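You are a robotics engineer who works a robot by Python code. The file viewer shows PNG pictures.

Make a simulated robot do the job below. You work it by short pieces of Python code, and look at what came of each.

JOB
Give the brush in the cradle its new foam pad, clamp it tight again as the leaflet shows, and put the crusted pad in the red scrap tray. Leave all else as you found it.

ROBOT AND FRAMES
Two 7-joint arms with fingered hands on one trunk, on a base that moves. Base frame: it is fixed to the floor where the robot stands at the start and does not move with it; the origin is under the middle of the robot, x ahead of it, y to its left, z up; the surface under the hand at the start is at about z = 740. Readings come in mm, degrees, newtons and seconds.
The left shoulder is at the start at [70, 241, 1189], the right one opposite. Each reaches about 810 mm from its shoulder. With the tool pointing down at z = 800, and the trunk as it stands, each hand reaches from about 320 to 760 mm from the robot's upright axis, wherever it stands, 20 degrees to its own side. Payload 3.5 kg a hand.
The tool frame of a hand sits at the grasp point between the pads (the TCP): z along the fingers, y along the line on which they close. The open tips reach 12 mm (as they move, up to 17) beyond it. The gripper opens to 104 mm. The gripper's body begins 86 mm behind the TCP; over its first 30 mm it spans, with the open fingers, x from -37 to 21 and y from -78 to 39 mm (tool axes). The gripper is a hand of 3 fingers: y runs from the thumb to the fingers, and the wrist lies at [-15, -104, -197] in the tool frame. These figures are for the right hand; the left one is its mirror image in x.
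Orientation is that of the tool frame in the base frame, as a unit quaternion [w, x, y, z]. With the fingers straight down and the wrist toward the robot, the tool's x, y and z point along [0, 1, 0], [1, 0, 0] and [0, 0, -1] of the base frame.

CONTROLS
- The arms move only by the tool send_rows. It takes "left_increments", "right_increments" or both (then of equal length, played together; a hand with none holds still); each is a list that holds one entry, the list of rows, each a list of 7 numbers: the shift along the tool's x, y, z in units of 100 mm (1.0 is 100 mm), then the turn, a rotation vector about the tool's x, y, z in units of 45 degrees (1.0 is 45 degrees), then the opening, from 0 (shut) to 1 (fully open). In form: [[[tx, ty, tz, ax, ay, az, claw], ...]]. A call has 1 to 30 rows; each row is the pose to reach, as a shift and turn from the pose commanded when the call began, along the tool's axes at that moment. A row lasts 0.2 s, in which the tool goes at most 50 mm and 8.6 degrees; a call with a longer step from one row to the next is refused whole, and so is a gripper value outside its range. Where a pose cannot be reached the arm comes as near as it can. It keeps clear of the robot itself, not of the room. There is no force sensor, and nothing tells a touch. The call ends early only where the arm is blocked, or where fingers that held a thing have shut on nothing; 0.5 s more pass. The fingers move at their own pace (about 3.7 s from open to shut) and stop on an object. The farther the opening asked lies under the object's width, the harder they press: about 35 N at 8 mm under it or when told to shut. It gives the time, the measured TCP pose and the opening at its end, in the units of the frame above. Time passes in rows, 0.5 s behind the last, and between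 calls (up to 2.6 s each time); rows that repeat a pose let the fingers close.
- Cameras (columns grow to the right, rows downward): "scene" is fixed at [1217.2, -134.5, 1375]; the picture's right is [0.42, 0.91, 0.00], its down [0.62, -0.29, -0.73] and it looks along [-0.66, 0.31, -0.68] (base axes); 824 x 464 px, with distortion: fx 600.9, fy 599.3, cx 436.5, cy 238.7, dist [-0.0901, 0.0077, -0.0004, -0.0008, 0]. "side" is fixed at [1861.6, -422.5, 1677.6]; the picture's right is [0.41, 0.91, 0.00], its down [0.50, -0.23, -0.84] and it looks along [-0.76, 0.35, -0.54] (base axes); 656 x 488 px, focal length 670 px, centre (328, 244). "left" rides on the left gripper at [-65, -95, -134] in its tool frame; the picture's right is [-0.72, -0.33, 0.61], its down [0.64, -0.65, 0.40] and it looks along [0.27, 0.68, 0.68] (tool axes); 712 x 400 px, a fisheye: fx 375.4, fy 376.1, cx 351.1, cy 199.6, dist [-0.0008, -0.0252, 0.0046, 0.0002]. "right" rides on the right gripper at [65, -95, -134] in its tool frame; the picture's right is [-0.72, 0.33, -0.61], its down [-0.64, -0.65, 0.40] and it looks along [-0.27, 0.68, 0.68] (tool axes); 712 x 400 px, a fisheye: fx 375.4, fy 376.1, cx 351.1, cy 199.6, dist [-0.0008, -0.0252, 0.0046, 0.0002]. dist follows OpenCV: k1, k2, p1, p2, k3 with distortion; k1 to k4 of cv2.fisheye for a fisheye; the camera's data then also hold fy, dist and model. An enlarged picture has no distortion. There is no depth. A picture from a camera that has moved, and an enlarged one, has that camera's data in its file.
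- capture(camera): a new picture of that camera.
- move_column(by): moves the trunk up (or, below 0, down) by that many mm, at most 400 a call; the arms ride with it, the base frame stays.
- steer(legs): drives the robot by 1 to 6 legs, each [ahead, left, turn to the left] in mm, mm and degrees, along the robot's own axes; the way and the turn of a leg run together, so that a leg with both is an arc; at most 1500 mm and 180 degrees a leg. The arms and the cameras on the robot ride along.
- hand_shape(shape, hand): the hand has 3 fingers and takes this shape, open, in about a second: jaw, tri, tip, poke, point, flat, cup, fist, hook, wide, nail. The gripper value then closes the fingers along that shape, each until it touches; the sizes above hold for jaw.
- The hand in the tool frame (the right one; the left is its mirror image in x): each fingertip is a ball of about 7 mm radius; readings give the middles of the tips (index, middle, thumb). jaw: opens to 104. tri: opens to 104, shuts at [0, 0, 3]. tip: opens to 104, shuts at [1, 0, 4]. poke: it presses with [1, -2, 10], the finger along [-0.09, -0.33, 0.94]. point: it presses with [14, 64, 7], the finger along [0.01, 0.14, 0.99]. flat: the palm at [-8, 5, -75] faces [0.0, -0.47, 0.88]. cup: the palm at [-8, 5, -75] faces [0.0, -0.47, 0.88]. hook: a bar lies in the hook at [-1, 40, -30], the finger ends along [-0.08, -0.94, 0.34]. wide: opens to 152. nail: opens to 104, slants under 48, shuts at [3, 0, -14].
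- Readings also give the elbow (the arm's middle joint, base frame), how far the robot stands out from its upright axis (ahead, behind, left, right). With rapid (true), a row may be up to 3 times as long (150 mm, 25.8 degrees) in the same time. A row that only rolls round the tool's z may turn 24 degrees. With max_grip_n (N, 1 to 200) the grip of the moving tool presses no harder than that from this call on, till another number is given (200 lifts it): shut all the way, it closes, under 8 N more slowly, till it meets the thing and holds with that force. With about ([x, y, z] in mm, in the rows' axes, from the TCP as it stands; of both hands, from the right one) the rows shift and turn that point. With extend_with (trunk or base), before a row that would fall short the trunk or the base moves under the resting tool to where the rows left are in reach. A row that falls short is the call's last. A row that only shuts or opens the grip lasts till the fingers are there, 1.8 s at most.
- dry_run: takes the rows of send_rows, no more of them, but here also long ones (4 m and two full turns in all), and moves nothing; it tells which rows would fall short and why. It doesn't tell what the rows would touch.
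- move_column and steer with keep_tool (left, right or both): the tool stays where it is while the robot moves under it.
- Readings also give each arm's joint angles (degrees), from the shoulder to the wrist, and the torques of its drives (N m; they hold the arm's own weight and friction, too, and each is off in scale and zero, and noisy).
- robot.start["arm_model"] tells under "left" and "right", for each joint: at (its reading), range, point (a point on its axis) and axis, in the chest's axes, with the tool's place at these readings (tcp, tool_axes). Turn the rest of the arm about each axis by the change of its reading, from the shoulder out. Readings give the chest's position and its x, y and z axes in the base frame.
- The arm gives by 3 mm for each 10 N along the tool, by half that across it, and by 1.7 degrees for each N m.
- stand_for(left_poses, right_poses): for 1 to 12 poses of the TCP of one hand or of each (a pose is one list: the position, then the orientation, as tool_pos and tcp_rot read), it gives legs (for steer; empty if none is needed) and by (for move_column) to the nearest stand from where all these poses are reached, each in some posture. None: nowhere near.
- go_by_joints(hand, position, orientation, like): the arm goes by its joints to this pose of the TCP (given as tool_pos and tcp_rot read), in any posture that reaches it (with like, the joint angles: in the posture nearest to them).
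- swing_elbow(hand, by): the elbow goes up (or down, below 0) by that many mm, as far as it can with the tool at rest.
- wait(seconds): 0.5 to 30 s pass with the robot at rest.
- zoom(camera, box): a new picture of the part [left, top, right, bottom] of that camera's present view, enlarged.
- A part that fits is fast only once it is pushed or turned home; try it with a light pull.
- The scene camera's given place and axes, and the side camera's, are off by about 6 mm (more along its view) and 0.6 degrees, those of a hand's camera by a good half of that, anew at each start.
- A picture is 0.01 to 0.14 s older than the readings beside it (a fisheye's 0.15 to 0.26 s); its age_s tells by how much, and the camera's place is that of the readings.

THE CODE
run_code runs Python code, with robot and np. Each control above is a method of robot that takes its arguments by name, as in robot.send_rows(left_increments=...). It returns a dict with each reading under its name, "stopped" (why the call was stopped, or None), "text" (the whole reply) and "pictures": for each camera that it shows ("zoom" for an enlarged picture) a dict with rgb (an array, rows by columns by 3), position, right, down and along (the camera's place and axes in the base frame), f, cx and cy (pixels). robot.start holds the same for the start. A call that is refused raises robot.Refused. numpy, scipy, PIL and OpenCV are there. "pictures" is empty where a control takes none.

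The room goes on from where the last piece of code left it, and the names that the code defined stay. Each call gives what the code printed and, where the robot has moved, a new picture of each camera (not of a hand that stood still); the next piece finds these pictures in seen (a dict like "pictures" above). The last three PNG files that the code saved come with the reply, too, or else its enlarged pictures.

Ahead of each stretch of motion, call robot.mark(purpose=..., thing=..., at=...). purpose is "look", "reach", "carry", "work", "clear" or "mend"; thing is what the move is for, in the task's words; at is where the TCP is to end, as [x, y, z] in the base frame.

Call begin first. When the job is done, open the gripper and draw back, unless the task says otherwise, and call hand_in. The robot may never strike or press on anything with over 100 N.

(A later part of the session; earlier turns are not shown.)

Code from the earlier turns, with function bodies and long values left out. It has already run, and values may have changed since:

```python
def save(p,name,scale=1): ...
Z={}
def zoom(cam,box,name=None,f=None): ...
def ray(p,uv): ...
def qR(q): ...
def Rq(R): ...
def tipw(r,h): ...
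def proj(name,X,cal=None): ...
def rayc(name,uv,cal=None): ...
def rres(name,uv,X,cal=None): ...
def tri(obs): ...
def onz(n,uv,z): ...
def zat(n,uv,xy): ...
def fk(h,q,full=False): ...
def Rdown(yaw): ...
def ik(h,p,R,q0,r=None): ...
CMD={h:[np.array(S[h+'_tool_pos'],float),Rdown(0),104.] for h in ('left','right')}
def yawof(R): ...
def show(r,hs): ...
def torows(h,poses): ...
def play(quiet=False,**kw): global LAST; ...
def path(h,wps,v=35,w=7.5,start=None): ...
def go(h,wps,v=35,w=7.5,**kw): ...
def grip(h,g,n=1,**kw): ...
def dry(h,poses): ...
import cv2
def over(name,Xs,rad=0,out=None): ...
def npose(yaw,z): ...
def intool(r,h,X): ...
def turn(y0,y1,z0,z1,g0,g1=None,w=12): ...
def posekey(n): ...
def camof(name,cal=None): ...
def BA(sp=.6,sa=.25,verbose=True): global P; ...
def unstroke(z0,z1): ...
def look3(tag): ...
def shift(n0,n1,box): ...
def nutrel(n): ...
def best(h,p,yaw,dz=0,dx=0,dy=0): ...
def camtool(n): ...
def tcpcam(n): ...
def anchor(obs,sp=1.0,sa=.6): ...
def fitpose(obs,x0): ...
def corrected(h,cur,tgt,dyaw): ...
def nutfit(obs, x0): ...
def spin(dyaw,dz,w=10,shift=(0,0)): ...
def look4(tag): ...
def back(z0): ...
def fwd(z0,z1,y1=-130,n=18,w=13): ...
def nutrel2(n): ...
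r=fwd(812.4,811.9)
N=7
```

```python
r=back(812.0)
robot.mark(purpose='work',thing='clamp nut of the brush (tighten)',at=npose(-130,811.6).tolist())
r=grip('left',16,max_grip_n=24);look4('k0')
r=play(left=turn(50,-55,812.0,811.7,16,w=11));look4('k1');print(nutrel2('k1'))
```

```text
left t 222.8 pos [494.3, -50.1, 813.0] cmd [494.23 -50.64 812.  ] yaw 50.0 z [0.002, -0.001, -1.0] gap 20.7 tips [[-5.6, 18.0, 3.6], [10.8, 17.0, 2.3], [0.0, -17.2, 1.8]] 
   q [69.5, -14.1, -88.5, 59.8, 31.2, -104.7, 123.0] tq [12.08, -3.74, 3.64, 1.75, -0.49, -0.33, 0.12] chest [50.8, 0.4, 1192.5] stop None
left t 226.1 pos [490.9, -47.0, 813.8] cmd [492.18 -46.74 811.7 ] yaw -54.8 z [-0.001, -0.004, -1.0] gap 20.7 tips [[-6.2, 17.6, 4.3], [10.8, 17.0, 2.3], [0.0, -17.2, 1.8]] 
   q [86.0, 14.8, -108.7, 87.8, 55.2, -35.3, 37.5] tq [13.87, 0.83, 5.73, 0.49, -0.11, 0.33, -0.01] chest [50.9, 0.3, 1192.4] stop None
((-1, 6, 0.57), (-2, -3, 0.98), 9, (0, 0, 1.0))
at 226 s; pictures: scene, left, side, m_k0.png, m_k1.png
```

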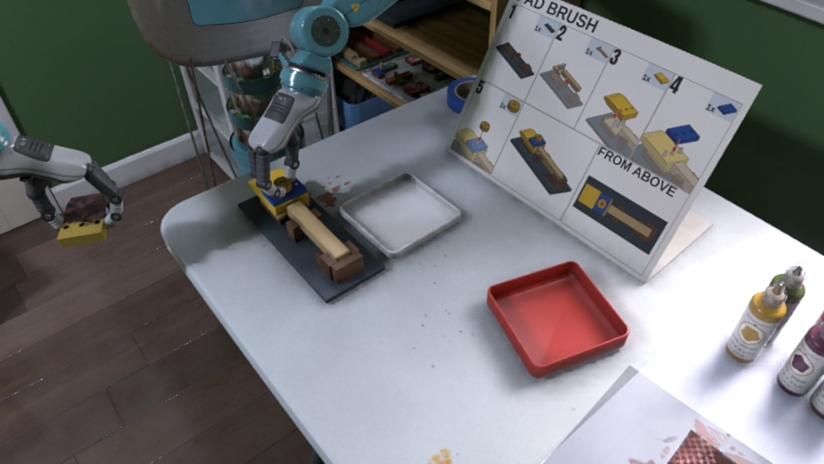

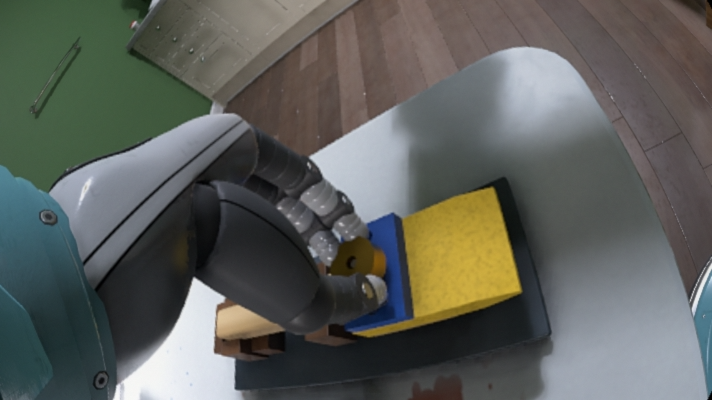

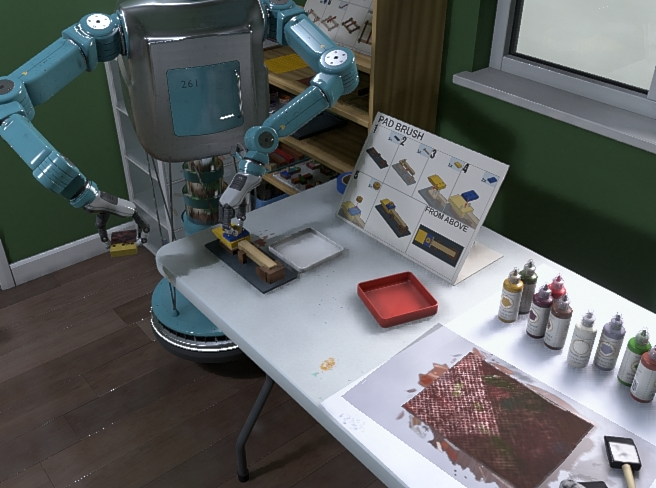

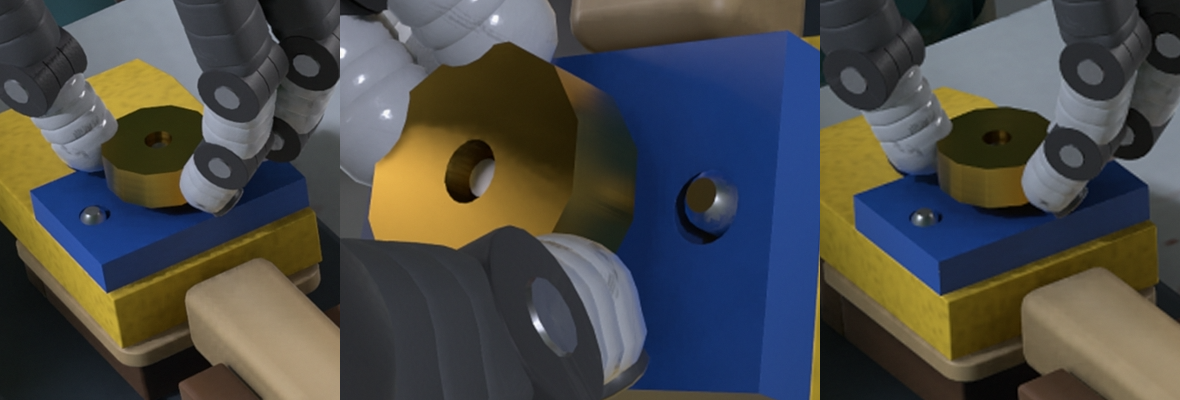

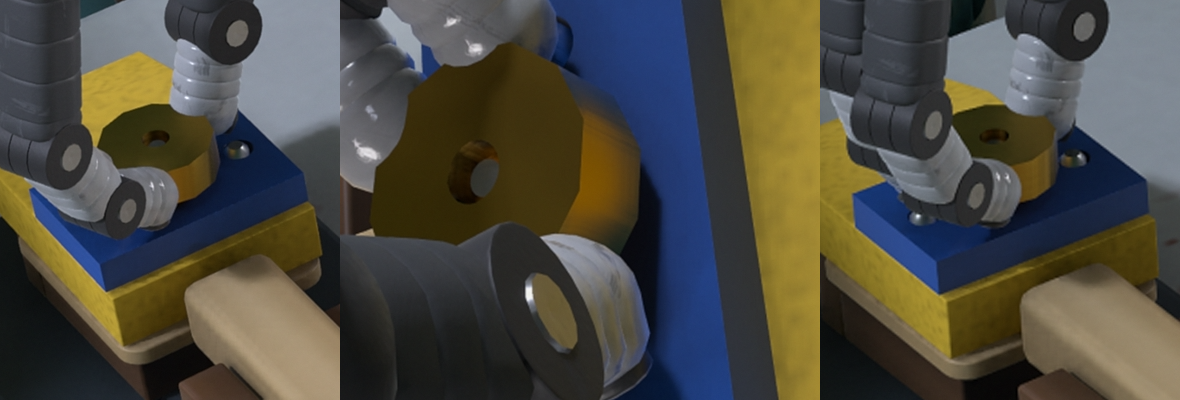

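```python
r=play(left=turn(-55,-130,811.7,811.0,16,w=9));look4('k2');print(nutrel2('k2'));zoom('scene',[262,165,302,205],'s_k8')
```

```text
left t 228.7 pos [494.5, -44.3, 812.2] cmd [495.17 -45.16 811.  ] yaw -130.0 z [-0.006, 0.002, -1.0] gap 21.0 tips [[-6.2, 16.4, 3.0], [11.1, 17.8, 2.3], [0.0, -16.4, 2.9]] 
   q [78.3, -8.9, -90.1, 27.2, 116.1, -78.9, -101.3] tq [15.19, -0.65, 2.28, 0.64, 0.13, -0.09, 0.14] chest [50.7, 0.5, 1192.4] stop None
((-8, 6, 0.6), (0, -2, 0.99), 8, (0, 0, 1.0))
at 229 s; pictures: scene, left, side, m_k2.png, s_k8.png
```

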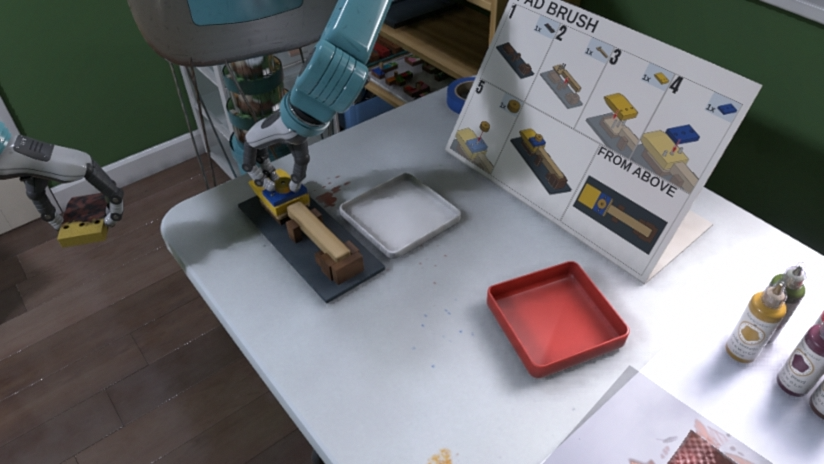

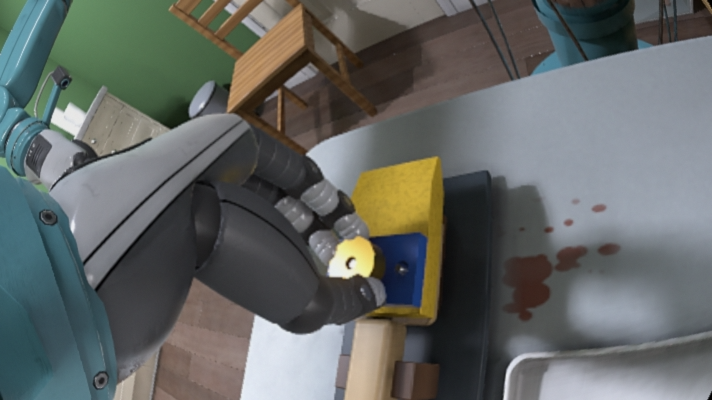

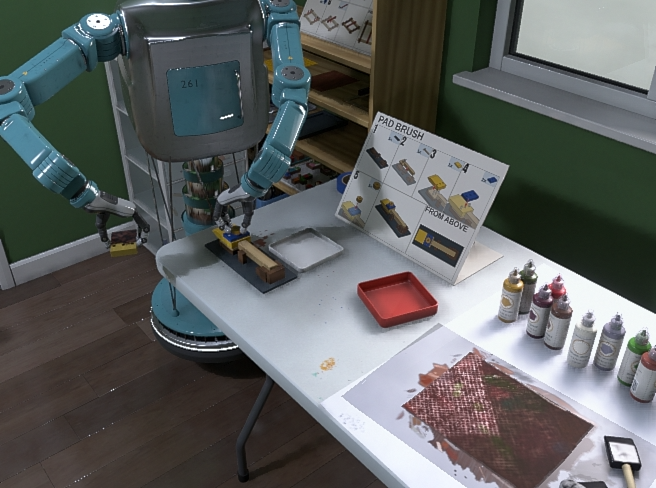

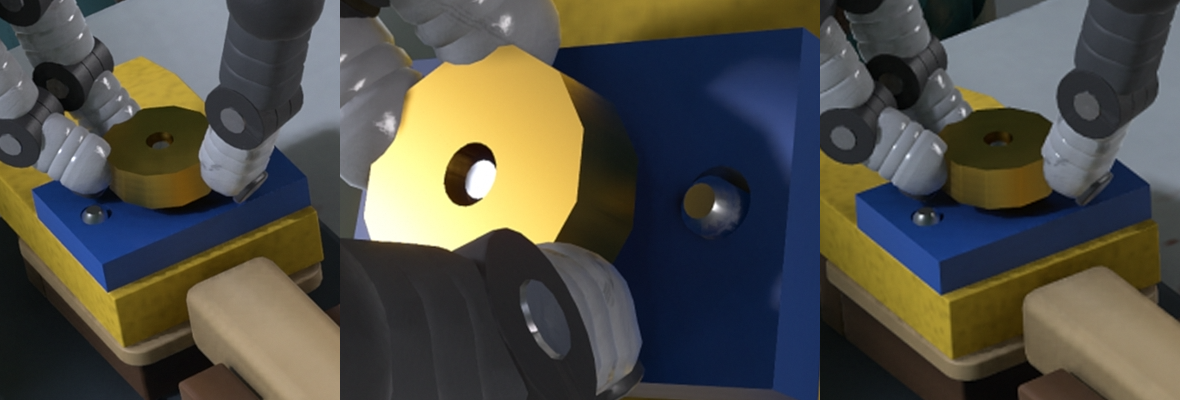

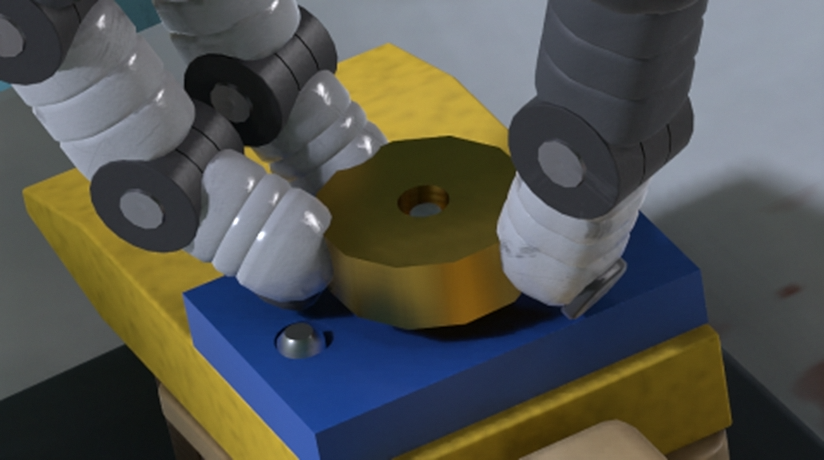

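```python
r=back(811.6)
robot.mark(purpose='work',thing='clamp nut of the brush (tighten)',at=npose(5,811.2).tolist())
r=grip('left',16,max_grip_n=24);look4('k3')
r=play(left=turn(50,5,811.6,811.1,16,w=8));look4('k4');print(nutrel2('k4'))
```

```text
left t 235.4 pos [493.6, -51.6, 812.3] cmd [494.23 -50.64 811.6 ] yaw 49.8 z [-0.001, -0.004, -1.0] gap 21.5 tips [[-5.2, 17.7, 3.9], [11.5, 15.4, 3.3], [0.4, -17.2, 2.3]] 
   q [69.7, -14.0, -88.6, 60.2, 31.5, -104.8, 123.1] tq [10.82, -3.89, 3.15, 1.27, -0.43, -0.1, 0.07] chest [49.3, -0.5, 1191.2] stop None
left t 237.5 pos [493.1, -49.2, 812.3] cmd [492.43 -49.5  811.1 ] yaw 5.4 z [0.003, 0.003, -1.0] gap 20.7 tips [[-7.0, 18.1, 4.3], [11.5, 15.4, 3.3], [0.0, -16.5, 1.4]] 
   q [72.5, 3.0, -95.0, 86.3, 27.5, -85.0, 95.6] tq [11.7, -2.14, 5.3, 1.6, -0.61, 0.11, 0.12] chest [49.6, -0.0, 1191.5] stop None
((-10, 10, 0.63), (-4, 1, 0.99), 9, (0, 0, 1.0))
at 238 s; pictures: scene, left, side, m_k3.png, m_k4.png
```

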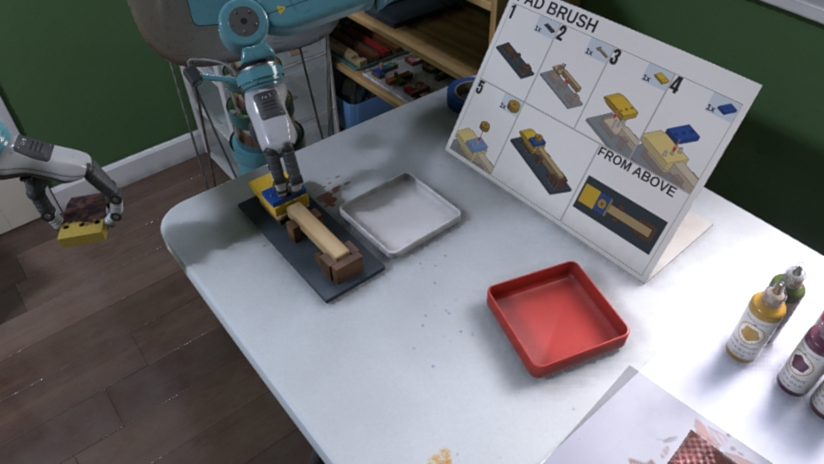

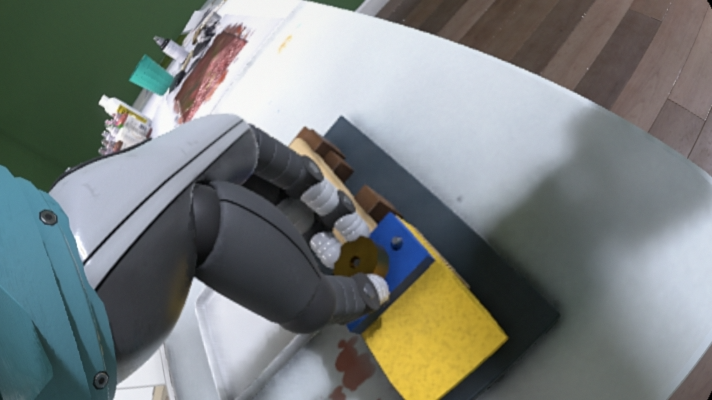

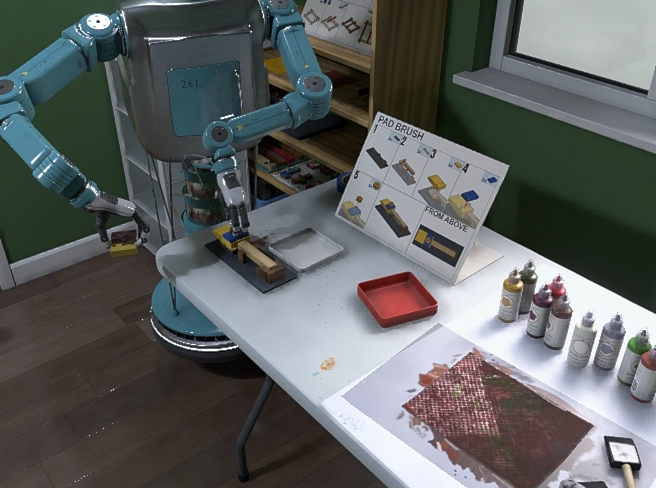

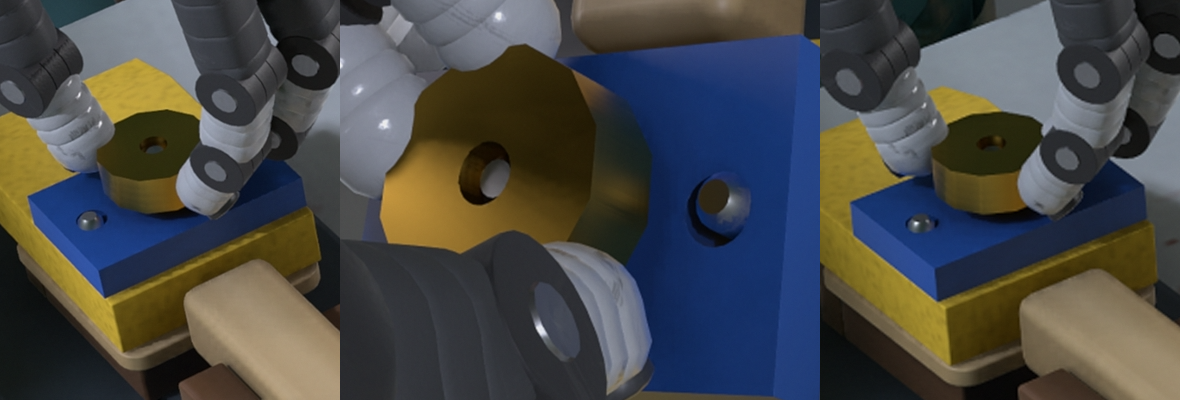

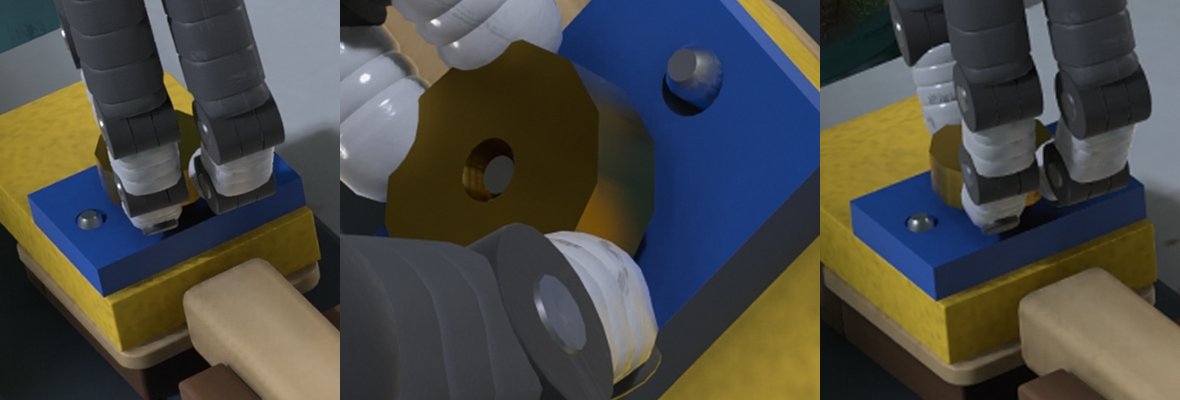

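```python
robot.mark(purpose='work',thing='clamp nut of the brush (tighten)',at=npose(-40,810.8).tolist())
r=play(left=turn(5,-40,811.1,810.8,16,w=8));look4('k5');print(nutrel2('k5'))
```

```text
left t 239.4 pos [491.6, -47.9, 811.1] cmd [491.96 -47.43 810.8 ] yaw -39.7 z [-0.002, -0.005, -1.0] gap 20.6 tips [[-7.0, 18.5, 4.3], [11.7, 14.8, 3.2], [-3.2, -15.6, 2.1]] 
   q [79.8, 14.7, -101.5, 91.1, 40.3, -49.4, 56.3] tq [11.14, -1.29, 4.5, 1.84, 0.24, 0.47, -0.11] chest [49.6, 0.2, 1191.5] stop None
((-30, 53, 0.63), (-2, 0, 0.98), 53, (0, 0, 1.0))
at 239 s; pictures: scene, left, side, m_k5.png
```

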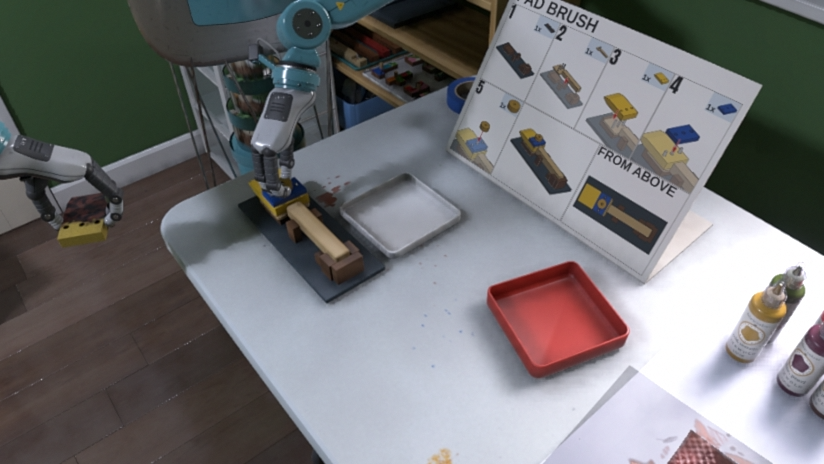

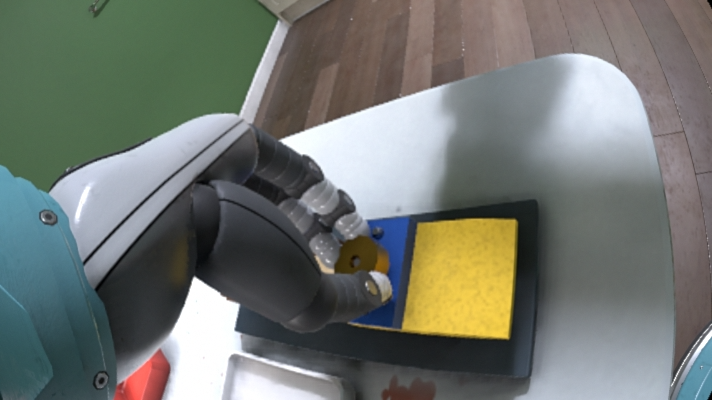

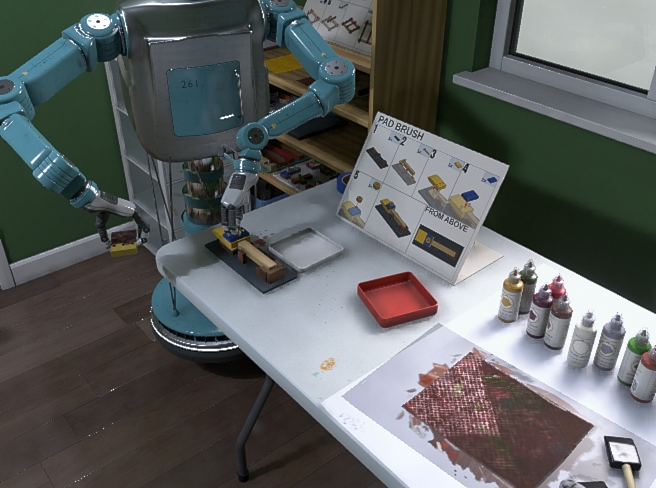

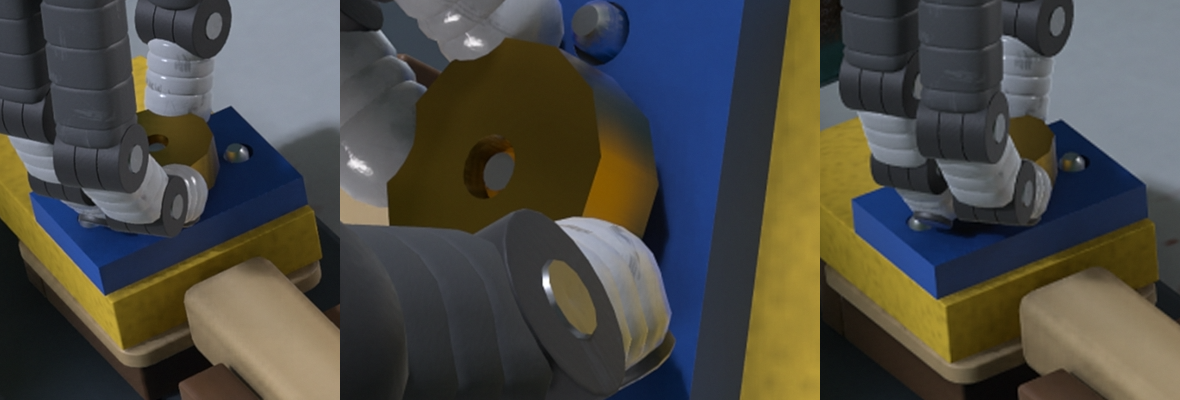

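```python
def nutang(n,c,vs):
    C=onz(n,c,811.6);a=np.array([np.degrees(np.arctan2(*(onz(n,v,811.6)-C)[1::-1])) for v in vs]);return a.round(1),(a%30).round(1)
m2l=lambda u,v:(u-340+180,v+130)
print('k3',nutang('l_k3',m2l(485,173),[m2l(574,72),m2l(596,126),m2l(590,191),m2l(525,44)]))
print('k4',nutang('l_k4',m2l(489,169),[m2l(571,61),m2l(598,110),m2l(598,175),m2l(521,39)]))
print('k5',nutang('l_k5',m2l(490,167),[m2l(593,93),m2l(601,156),m2l(580,220)]))
robot.mark(purpose='work',thing='clamp nut of the brush (tighten)',at=npose(-60,810.8).tolist())
r=play(left=turn(-40,-60,810.8,810.8,12,w=5),max_grip_n=35);look4('k6');print(nutrel2('k6'))
```

```text
k3 (array([-29.2, -57.7, -85.3,   2.9]), array([0.8, 2.3, 4.7, 2.9]))
k4 (array([ -68.4,  -97. , -125. ,  -37. ]), array([21.6, 23. , 25. , 23. ]))
k5 (array([-134. , -162.9,  169.5]), array([16. , 17.1, 19.5]))
left t 241.0 pos [491.7, -47.4, 811.0] cmd [492.29 -46.52 810.8 ] yaw -59.6 z [0.002, -0.001, -1.0] gap 17.7 tips [[-8.2, 16.5, 3.8], [11.7, 14.8, 3.2], [-2.7, -14.4, 1.7]] 
   q [84.7, 15.3, -106.7, 86.1, 61.3, -34.3, 26.0] tq [13.14, -0.04, 4.72, 0.68, -0.09, 0.48, -0.14] chest [49.6, -0.1, 1191.4] stop None
((-15, 28, 0.55), (-2, 0, 0.98), 28, (0, 0, 1.0))
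at 241 s; pictures: scene, left, side, m_k6.png
```

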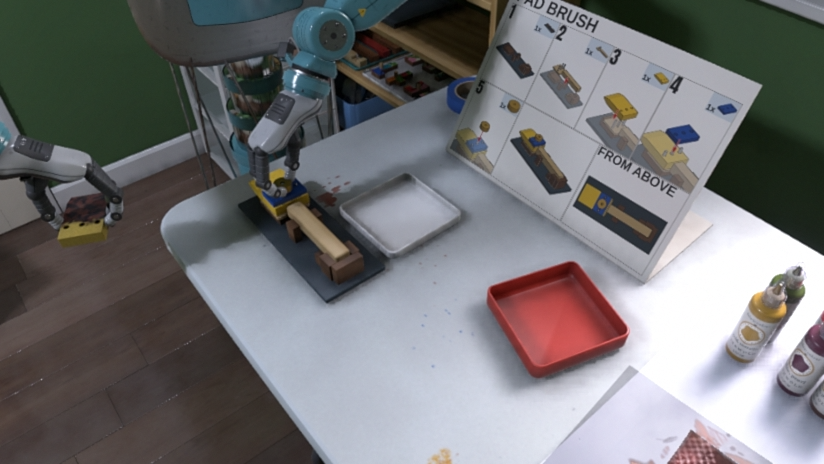

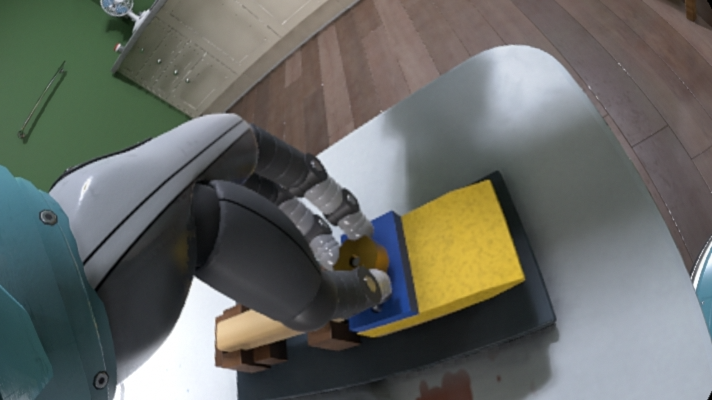

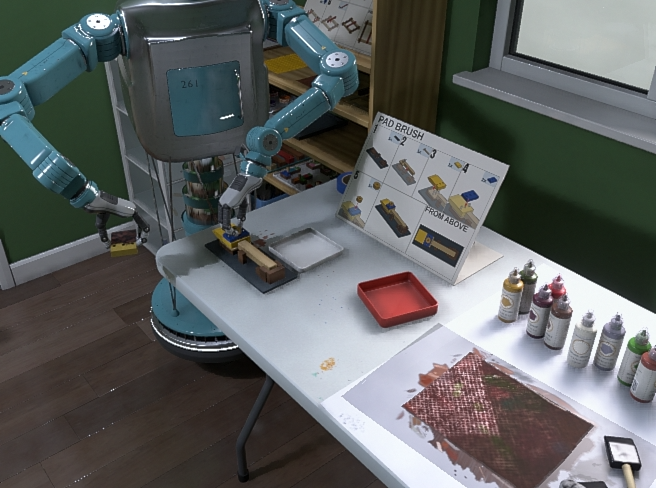

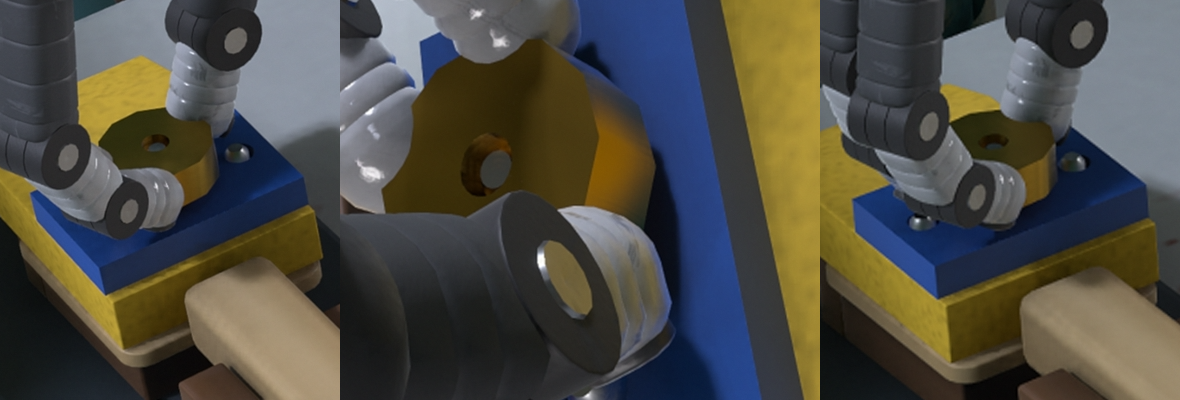

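```python
print('k6',nutang('l_k6',m2l(486,164),[m2l(585,80),m2l(599,137),m2l(587,202)]))
robot.mark(purpose='work',thing='clamp nut of the brush (tighten)',at=npose(-80,811).tolist())
r=play(left=turn(-60,-80,810.8,811.0,12,w=5));look4('k7');print(nutrel2('k7'));zoom('scene',[262,165,302,205],'s_k9')
```

```text
k6 (array([-148.9, -176.3,  156.9]), array([1.1, 3.7, 6.9]))
left t 242.4 pos [493.1, -47.6, 811.3] cmd [492.9  -45.78 811.  ] yaw -79.2 z [0.004, -0.002, -1.0] gap 17.4 tips [[-8.2, 16.5, 3.8], [12.2, 14.9, 3.5], [-2.9, -16.1, 1.7]] 
   q [84.3, 13.7, -105.2, 76.7, 94.3, -33.6, -21.7] tq [13.21, -0.88, 5.34, 0.5, -0.03, 0.28, -0.23] chest [49.6, 0.1, 1191.8] stop None
((7, 5, 0.55), (-2, 0, 0.98), 5, (0, 0, 1.0))
at 242 s; pictures: scene, left, side, m_k7.png, s_k9.png
```

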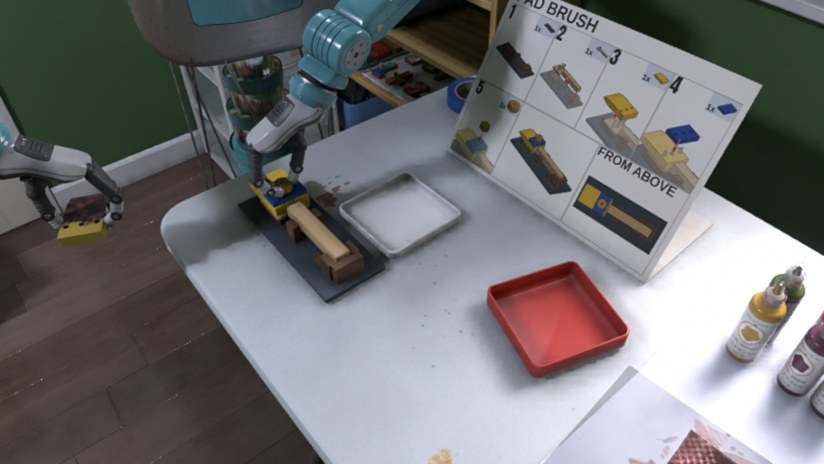

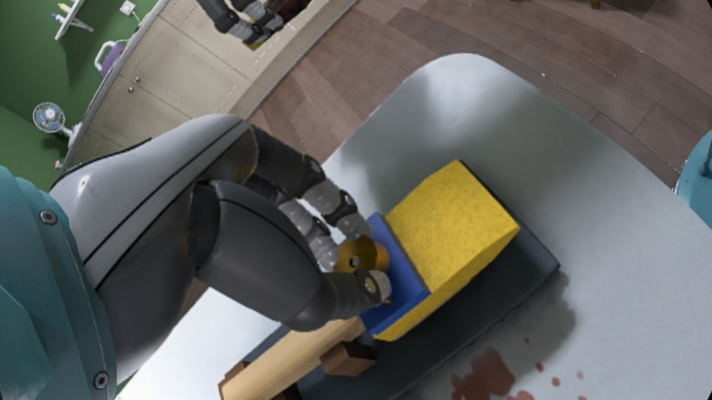

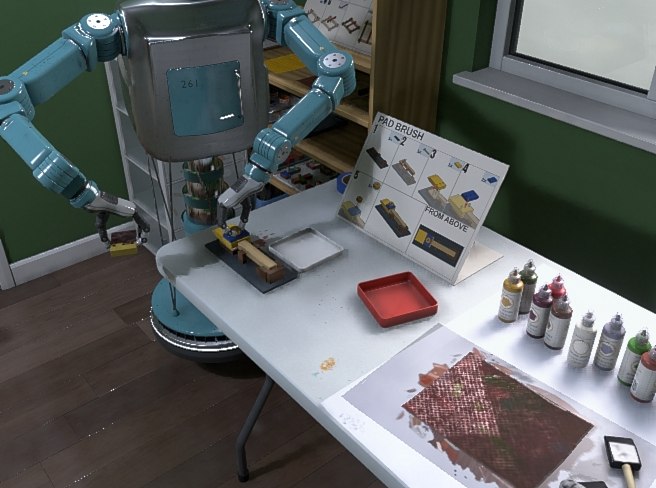

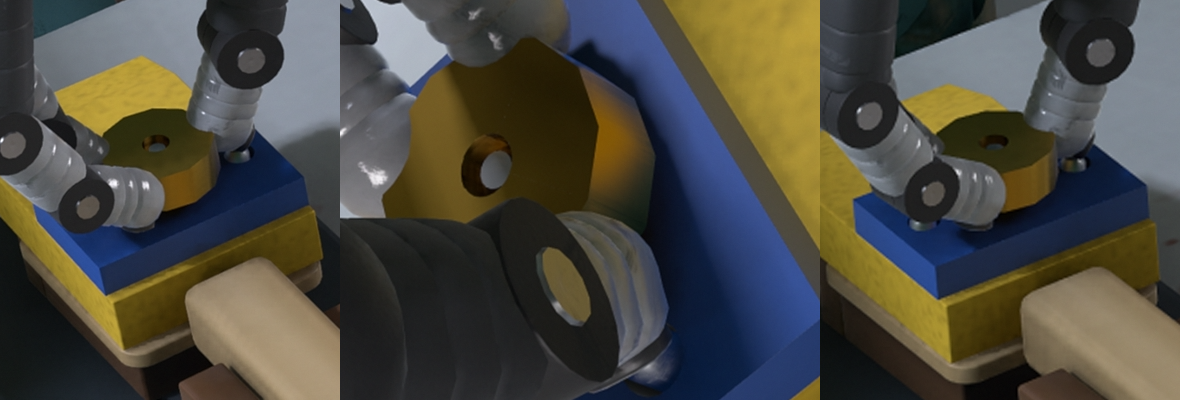

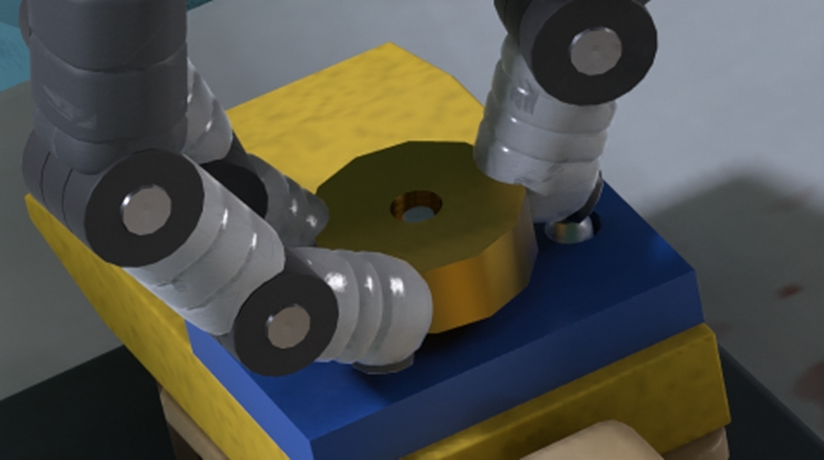

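```python
print('k7',nutang('l_k7',m2l(486.5,165),[m2l(578,69),m2l(598,127),m2l(590,190)]))
robot.mark(purpose='work',thing='clamp nut of the brush (tighten)',at=npose(-100,811).tolist())
r=play(left=turn(-80,-100,811.0,811.0,12,w=5));look4('k8');print(nutrel2('k8'));zoom('scene',[262,165,302,205],'s_k10')
```

```text
k7 (array([-161.4,  168.9,  142.4]), array([18.6, 18.9, 22.4]))
left t 243.9 pos [495.2, -46.8, 812.7] cmd [493.74 -45.29 811.  ] yaw -98.8 z [-0.0, -0.006, -1.0] gap 17.3 tips [[-9.3, 17.0, 4.0], [12.2, 14.9, 3.5], [0.1, -16.1, 3.6]] 
   q [78.8, 9.5, -94.7, 63.1, 108.6, -50.3, -58.3] tq [12.14, -1.81, 4.08, 1.61, 0.56, -0.84, -0.24] chest [49.8, -0.2, 1191.8] stop None
((-1, 9, 0.53), (-2, -1, 0.99), 10, (0, 0, 1.0))
at 244 s; pictures: scene, left, side, m_k8.png, s_k10.png
```

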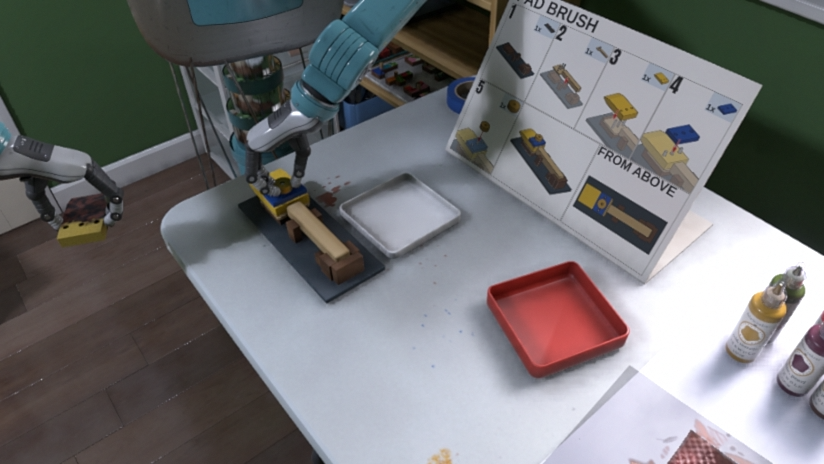

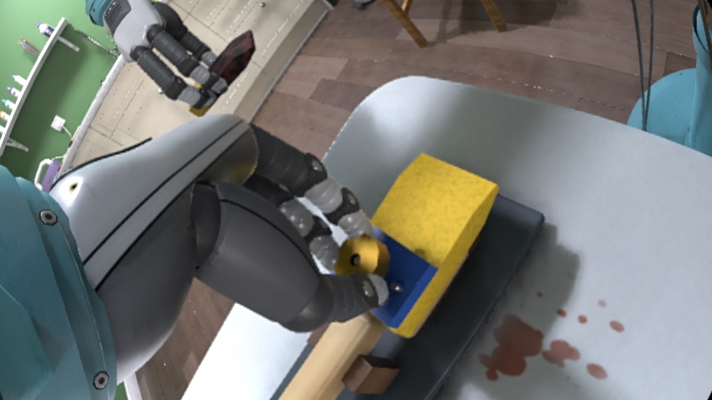

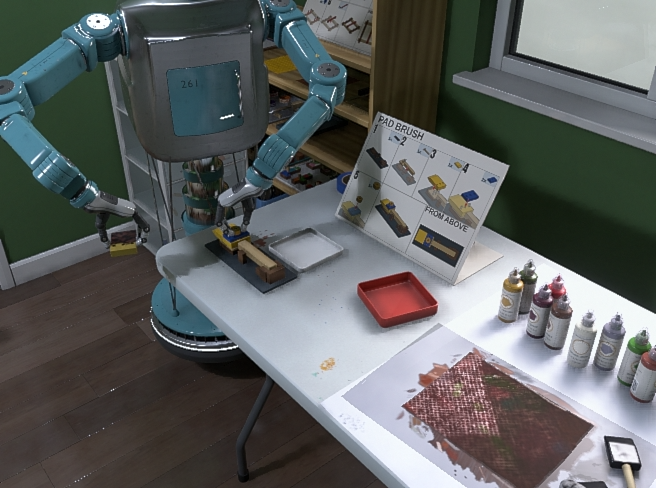

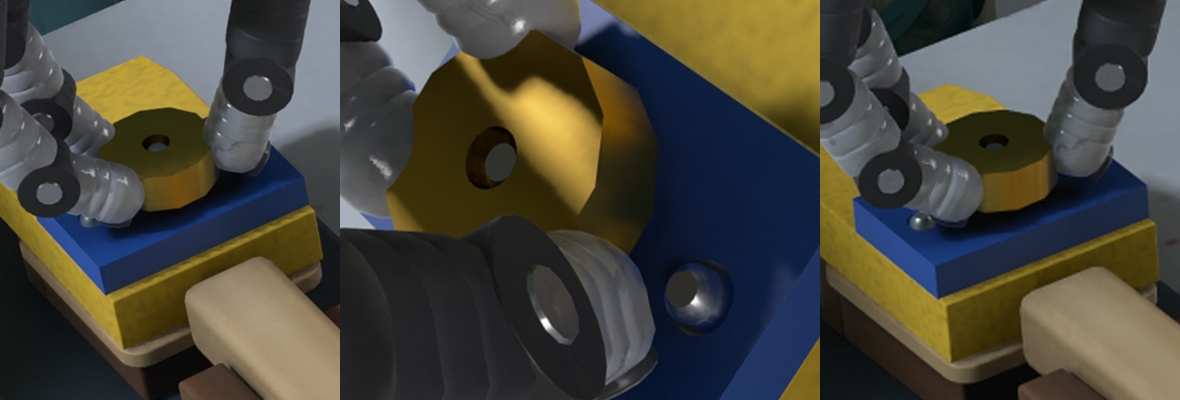

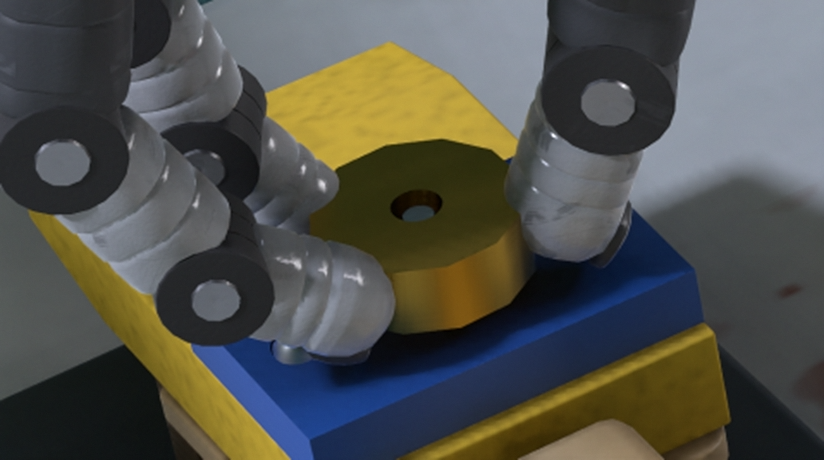

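```python
def crop(n,c,h,k):
    im=Z[n]['rgb'][c[1]-h:c[1]+h,c[0]-h:c[0]+h].astype(float);im=np.clip(255*(im/255)**.6,0,255).astype(np.uint8);return cv2.resize(im,(400,400),interpolation=cv2.INTER_CUBIC)
save(np.vstack([np.hstack([crop('s_head',(411,143),20,0),crop('s_k2',(419,200),20,0),crop('s_k8',(415,203),20,0)]),np.hstack([crop('r_a1',(347,506),40,0),crop('l_k3',(325,303),40,0),crop('l_k8',(331,287),40,0)])]),'a.png')
def depth(n,hole,stud):
    C=onz(n,hole,811.7);return round(811.7-zat2(n,stud,C[:2])[2],2)
def zat2(n,uv,xy):
    o,d=rayc(n,uv);t=((np.array(xy)-o[:2])@d[:2])/(d[:2]@d[:2]);return o+t*d
print('k8',nutang('l_k8',m2l(491,157),[m2l(583,56),m2l(603,112),m2l(597,177)]))
```

```text
k8 (array([-179.3,  152. ,  124.7]), array([0.7, 2. , 4.7]))
at 244 s; pictures: a.png
```

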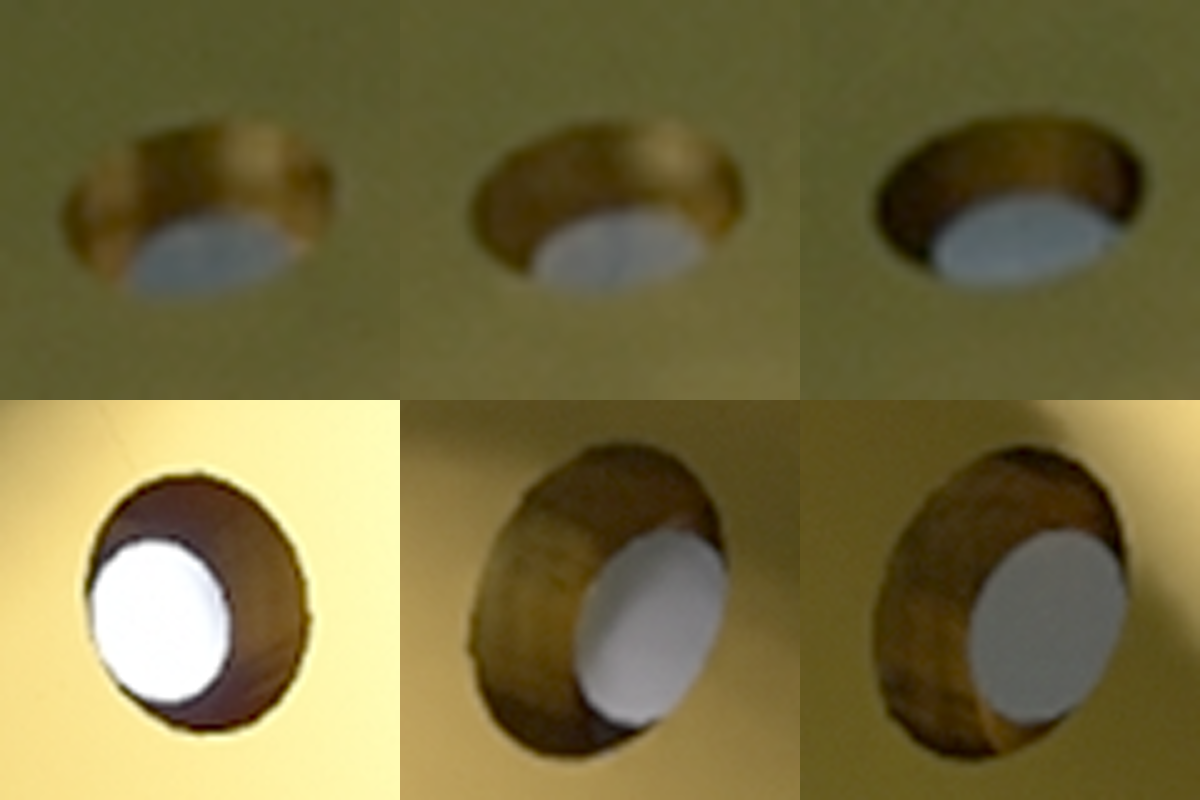

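```python
robot.mark(purpose='work',thing='clamp nut of the brush (tighten)',at=npose(-125,811).tolist())
r=play(left=turn(-100,-125,811.0,811.0,12,w=5));look4('k9');print(nutrel2('k9'));zoom('scene',[262,165,302,205],'s_k11')
```

```text
left t 245.8 pos [493.8, -53.0, 817.1] cmd [494.93 -45.13 811.  ] yaw -125.5 z [-0.002, -0.012, -1.0] gap 8.6 tips [[-6.5, 11.3, 4.6], [10.8, 11.8, 3.9], [8.3, 1.1, -0.8]] 
   q [78.7, -4.6, -90.9, 36.0, 117.1, -73.7, -94.2] tq [9.38, 4.17, -1.58, -1.75, -1.82, -1.8, 0.37] chest [48.8, -1.3, 1193.1] stop None
((43, 13, 0.58), (8, -25, 0.88), 38, (13, -8, 1.0))
at 246 s; pictures: scene, left, side, m_k9.png, s_k11.png
```

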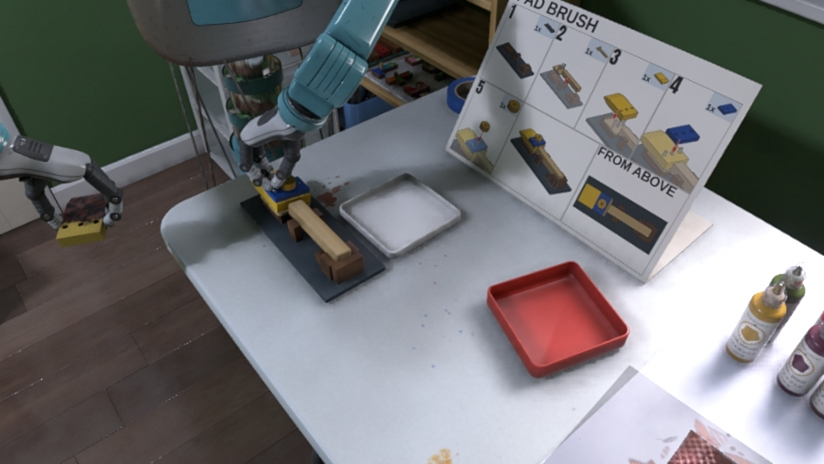

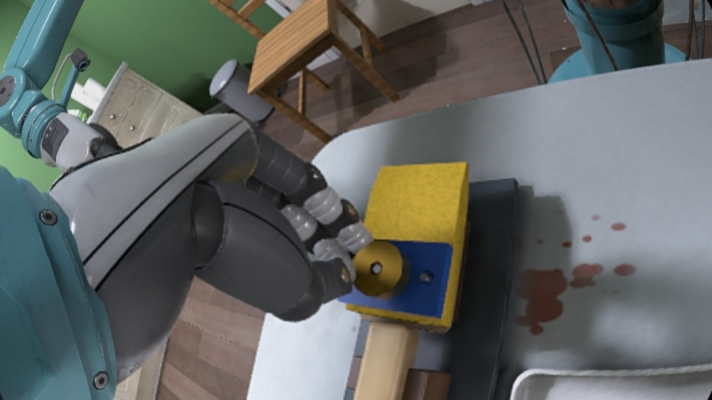

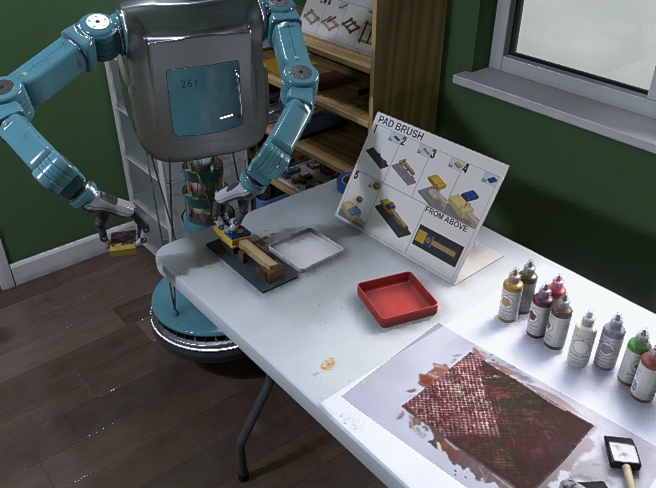

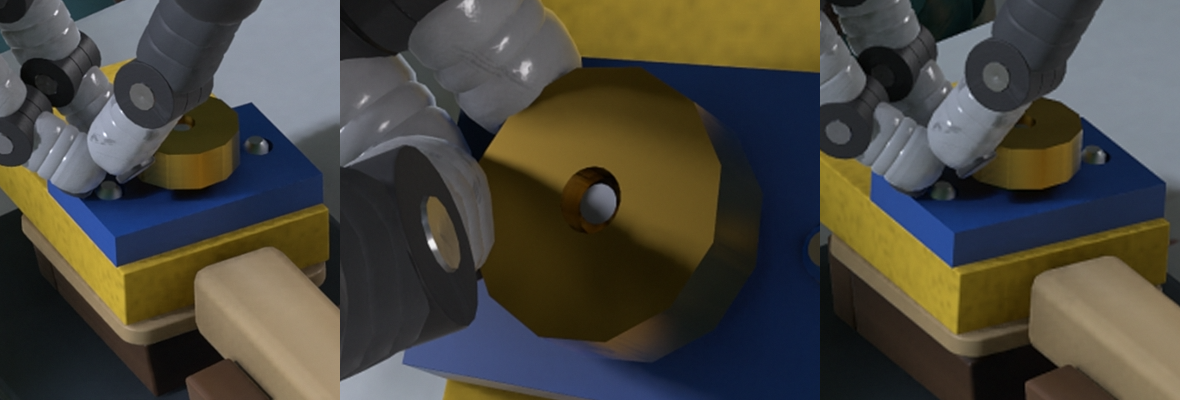

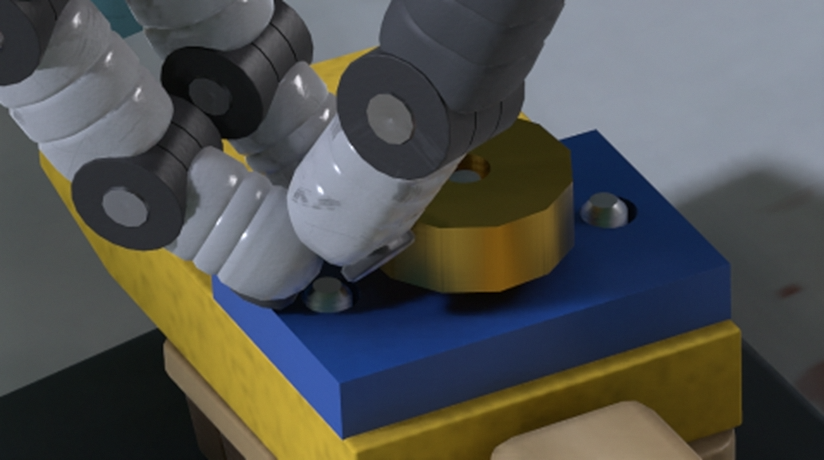

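```python
robot.mark(purpose='mend',thing='brush in the cradle',at=[494,-60,855])
r=go('left',[([494.5,-54,816],-125,12),([495,-60,823],-124,12),([494,-60,855],-118,14)],v=6)
zoom('scene',[230,150,400,310],'s_m1');zoom('right',[280,0,440,150],'r_m1');zoom('scene',[232,160,332,235],'s_m2')
```

```text
left t 248.4 pos [493.9, -61.0, 855.9] cmd [494. -60. 855.] yaw -118.2 z [0.002, -0.0, -1.0] gap 15.0 tips [[-5.8, 13.5, 2.9], [11.8, 14.2, 3.9], [0.1, -14.7, 2.5]] 
   q [82.2, 0.8, -89.9, 49.9, 114.7, -68.7, -78.4] tq [14.4, -0.85, 4.54, 0.78, 0.59, -0.06, 0.1] chest [49.9, 1.3, 1193.5] stop None
at 248 s; pictures: scene, left, side, s_m1.png, r_m1.png, s_m2.png
```

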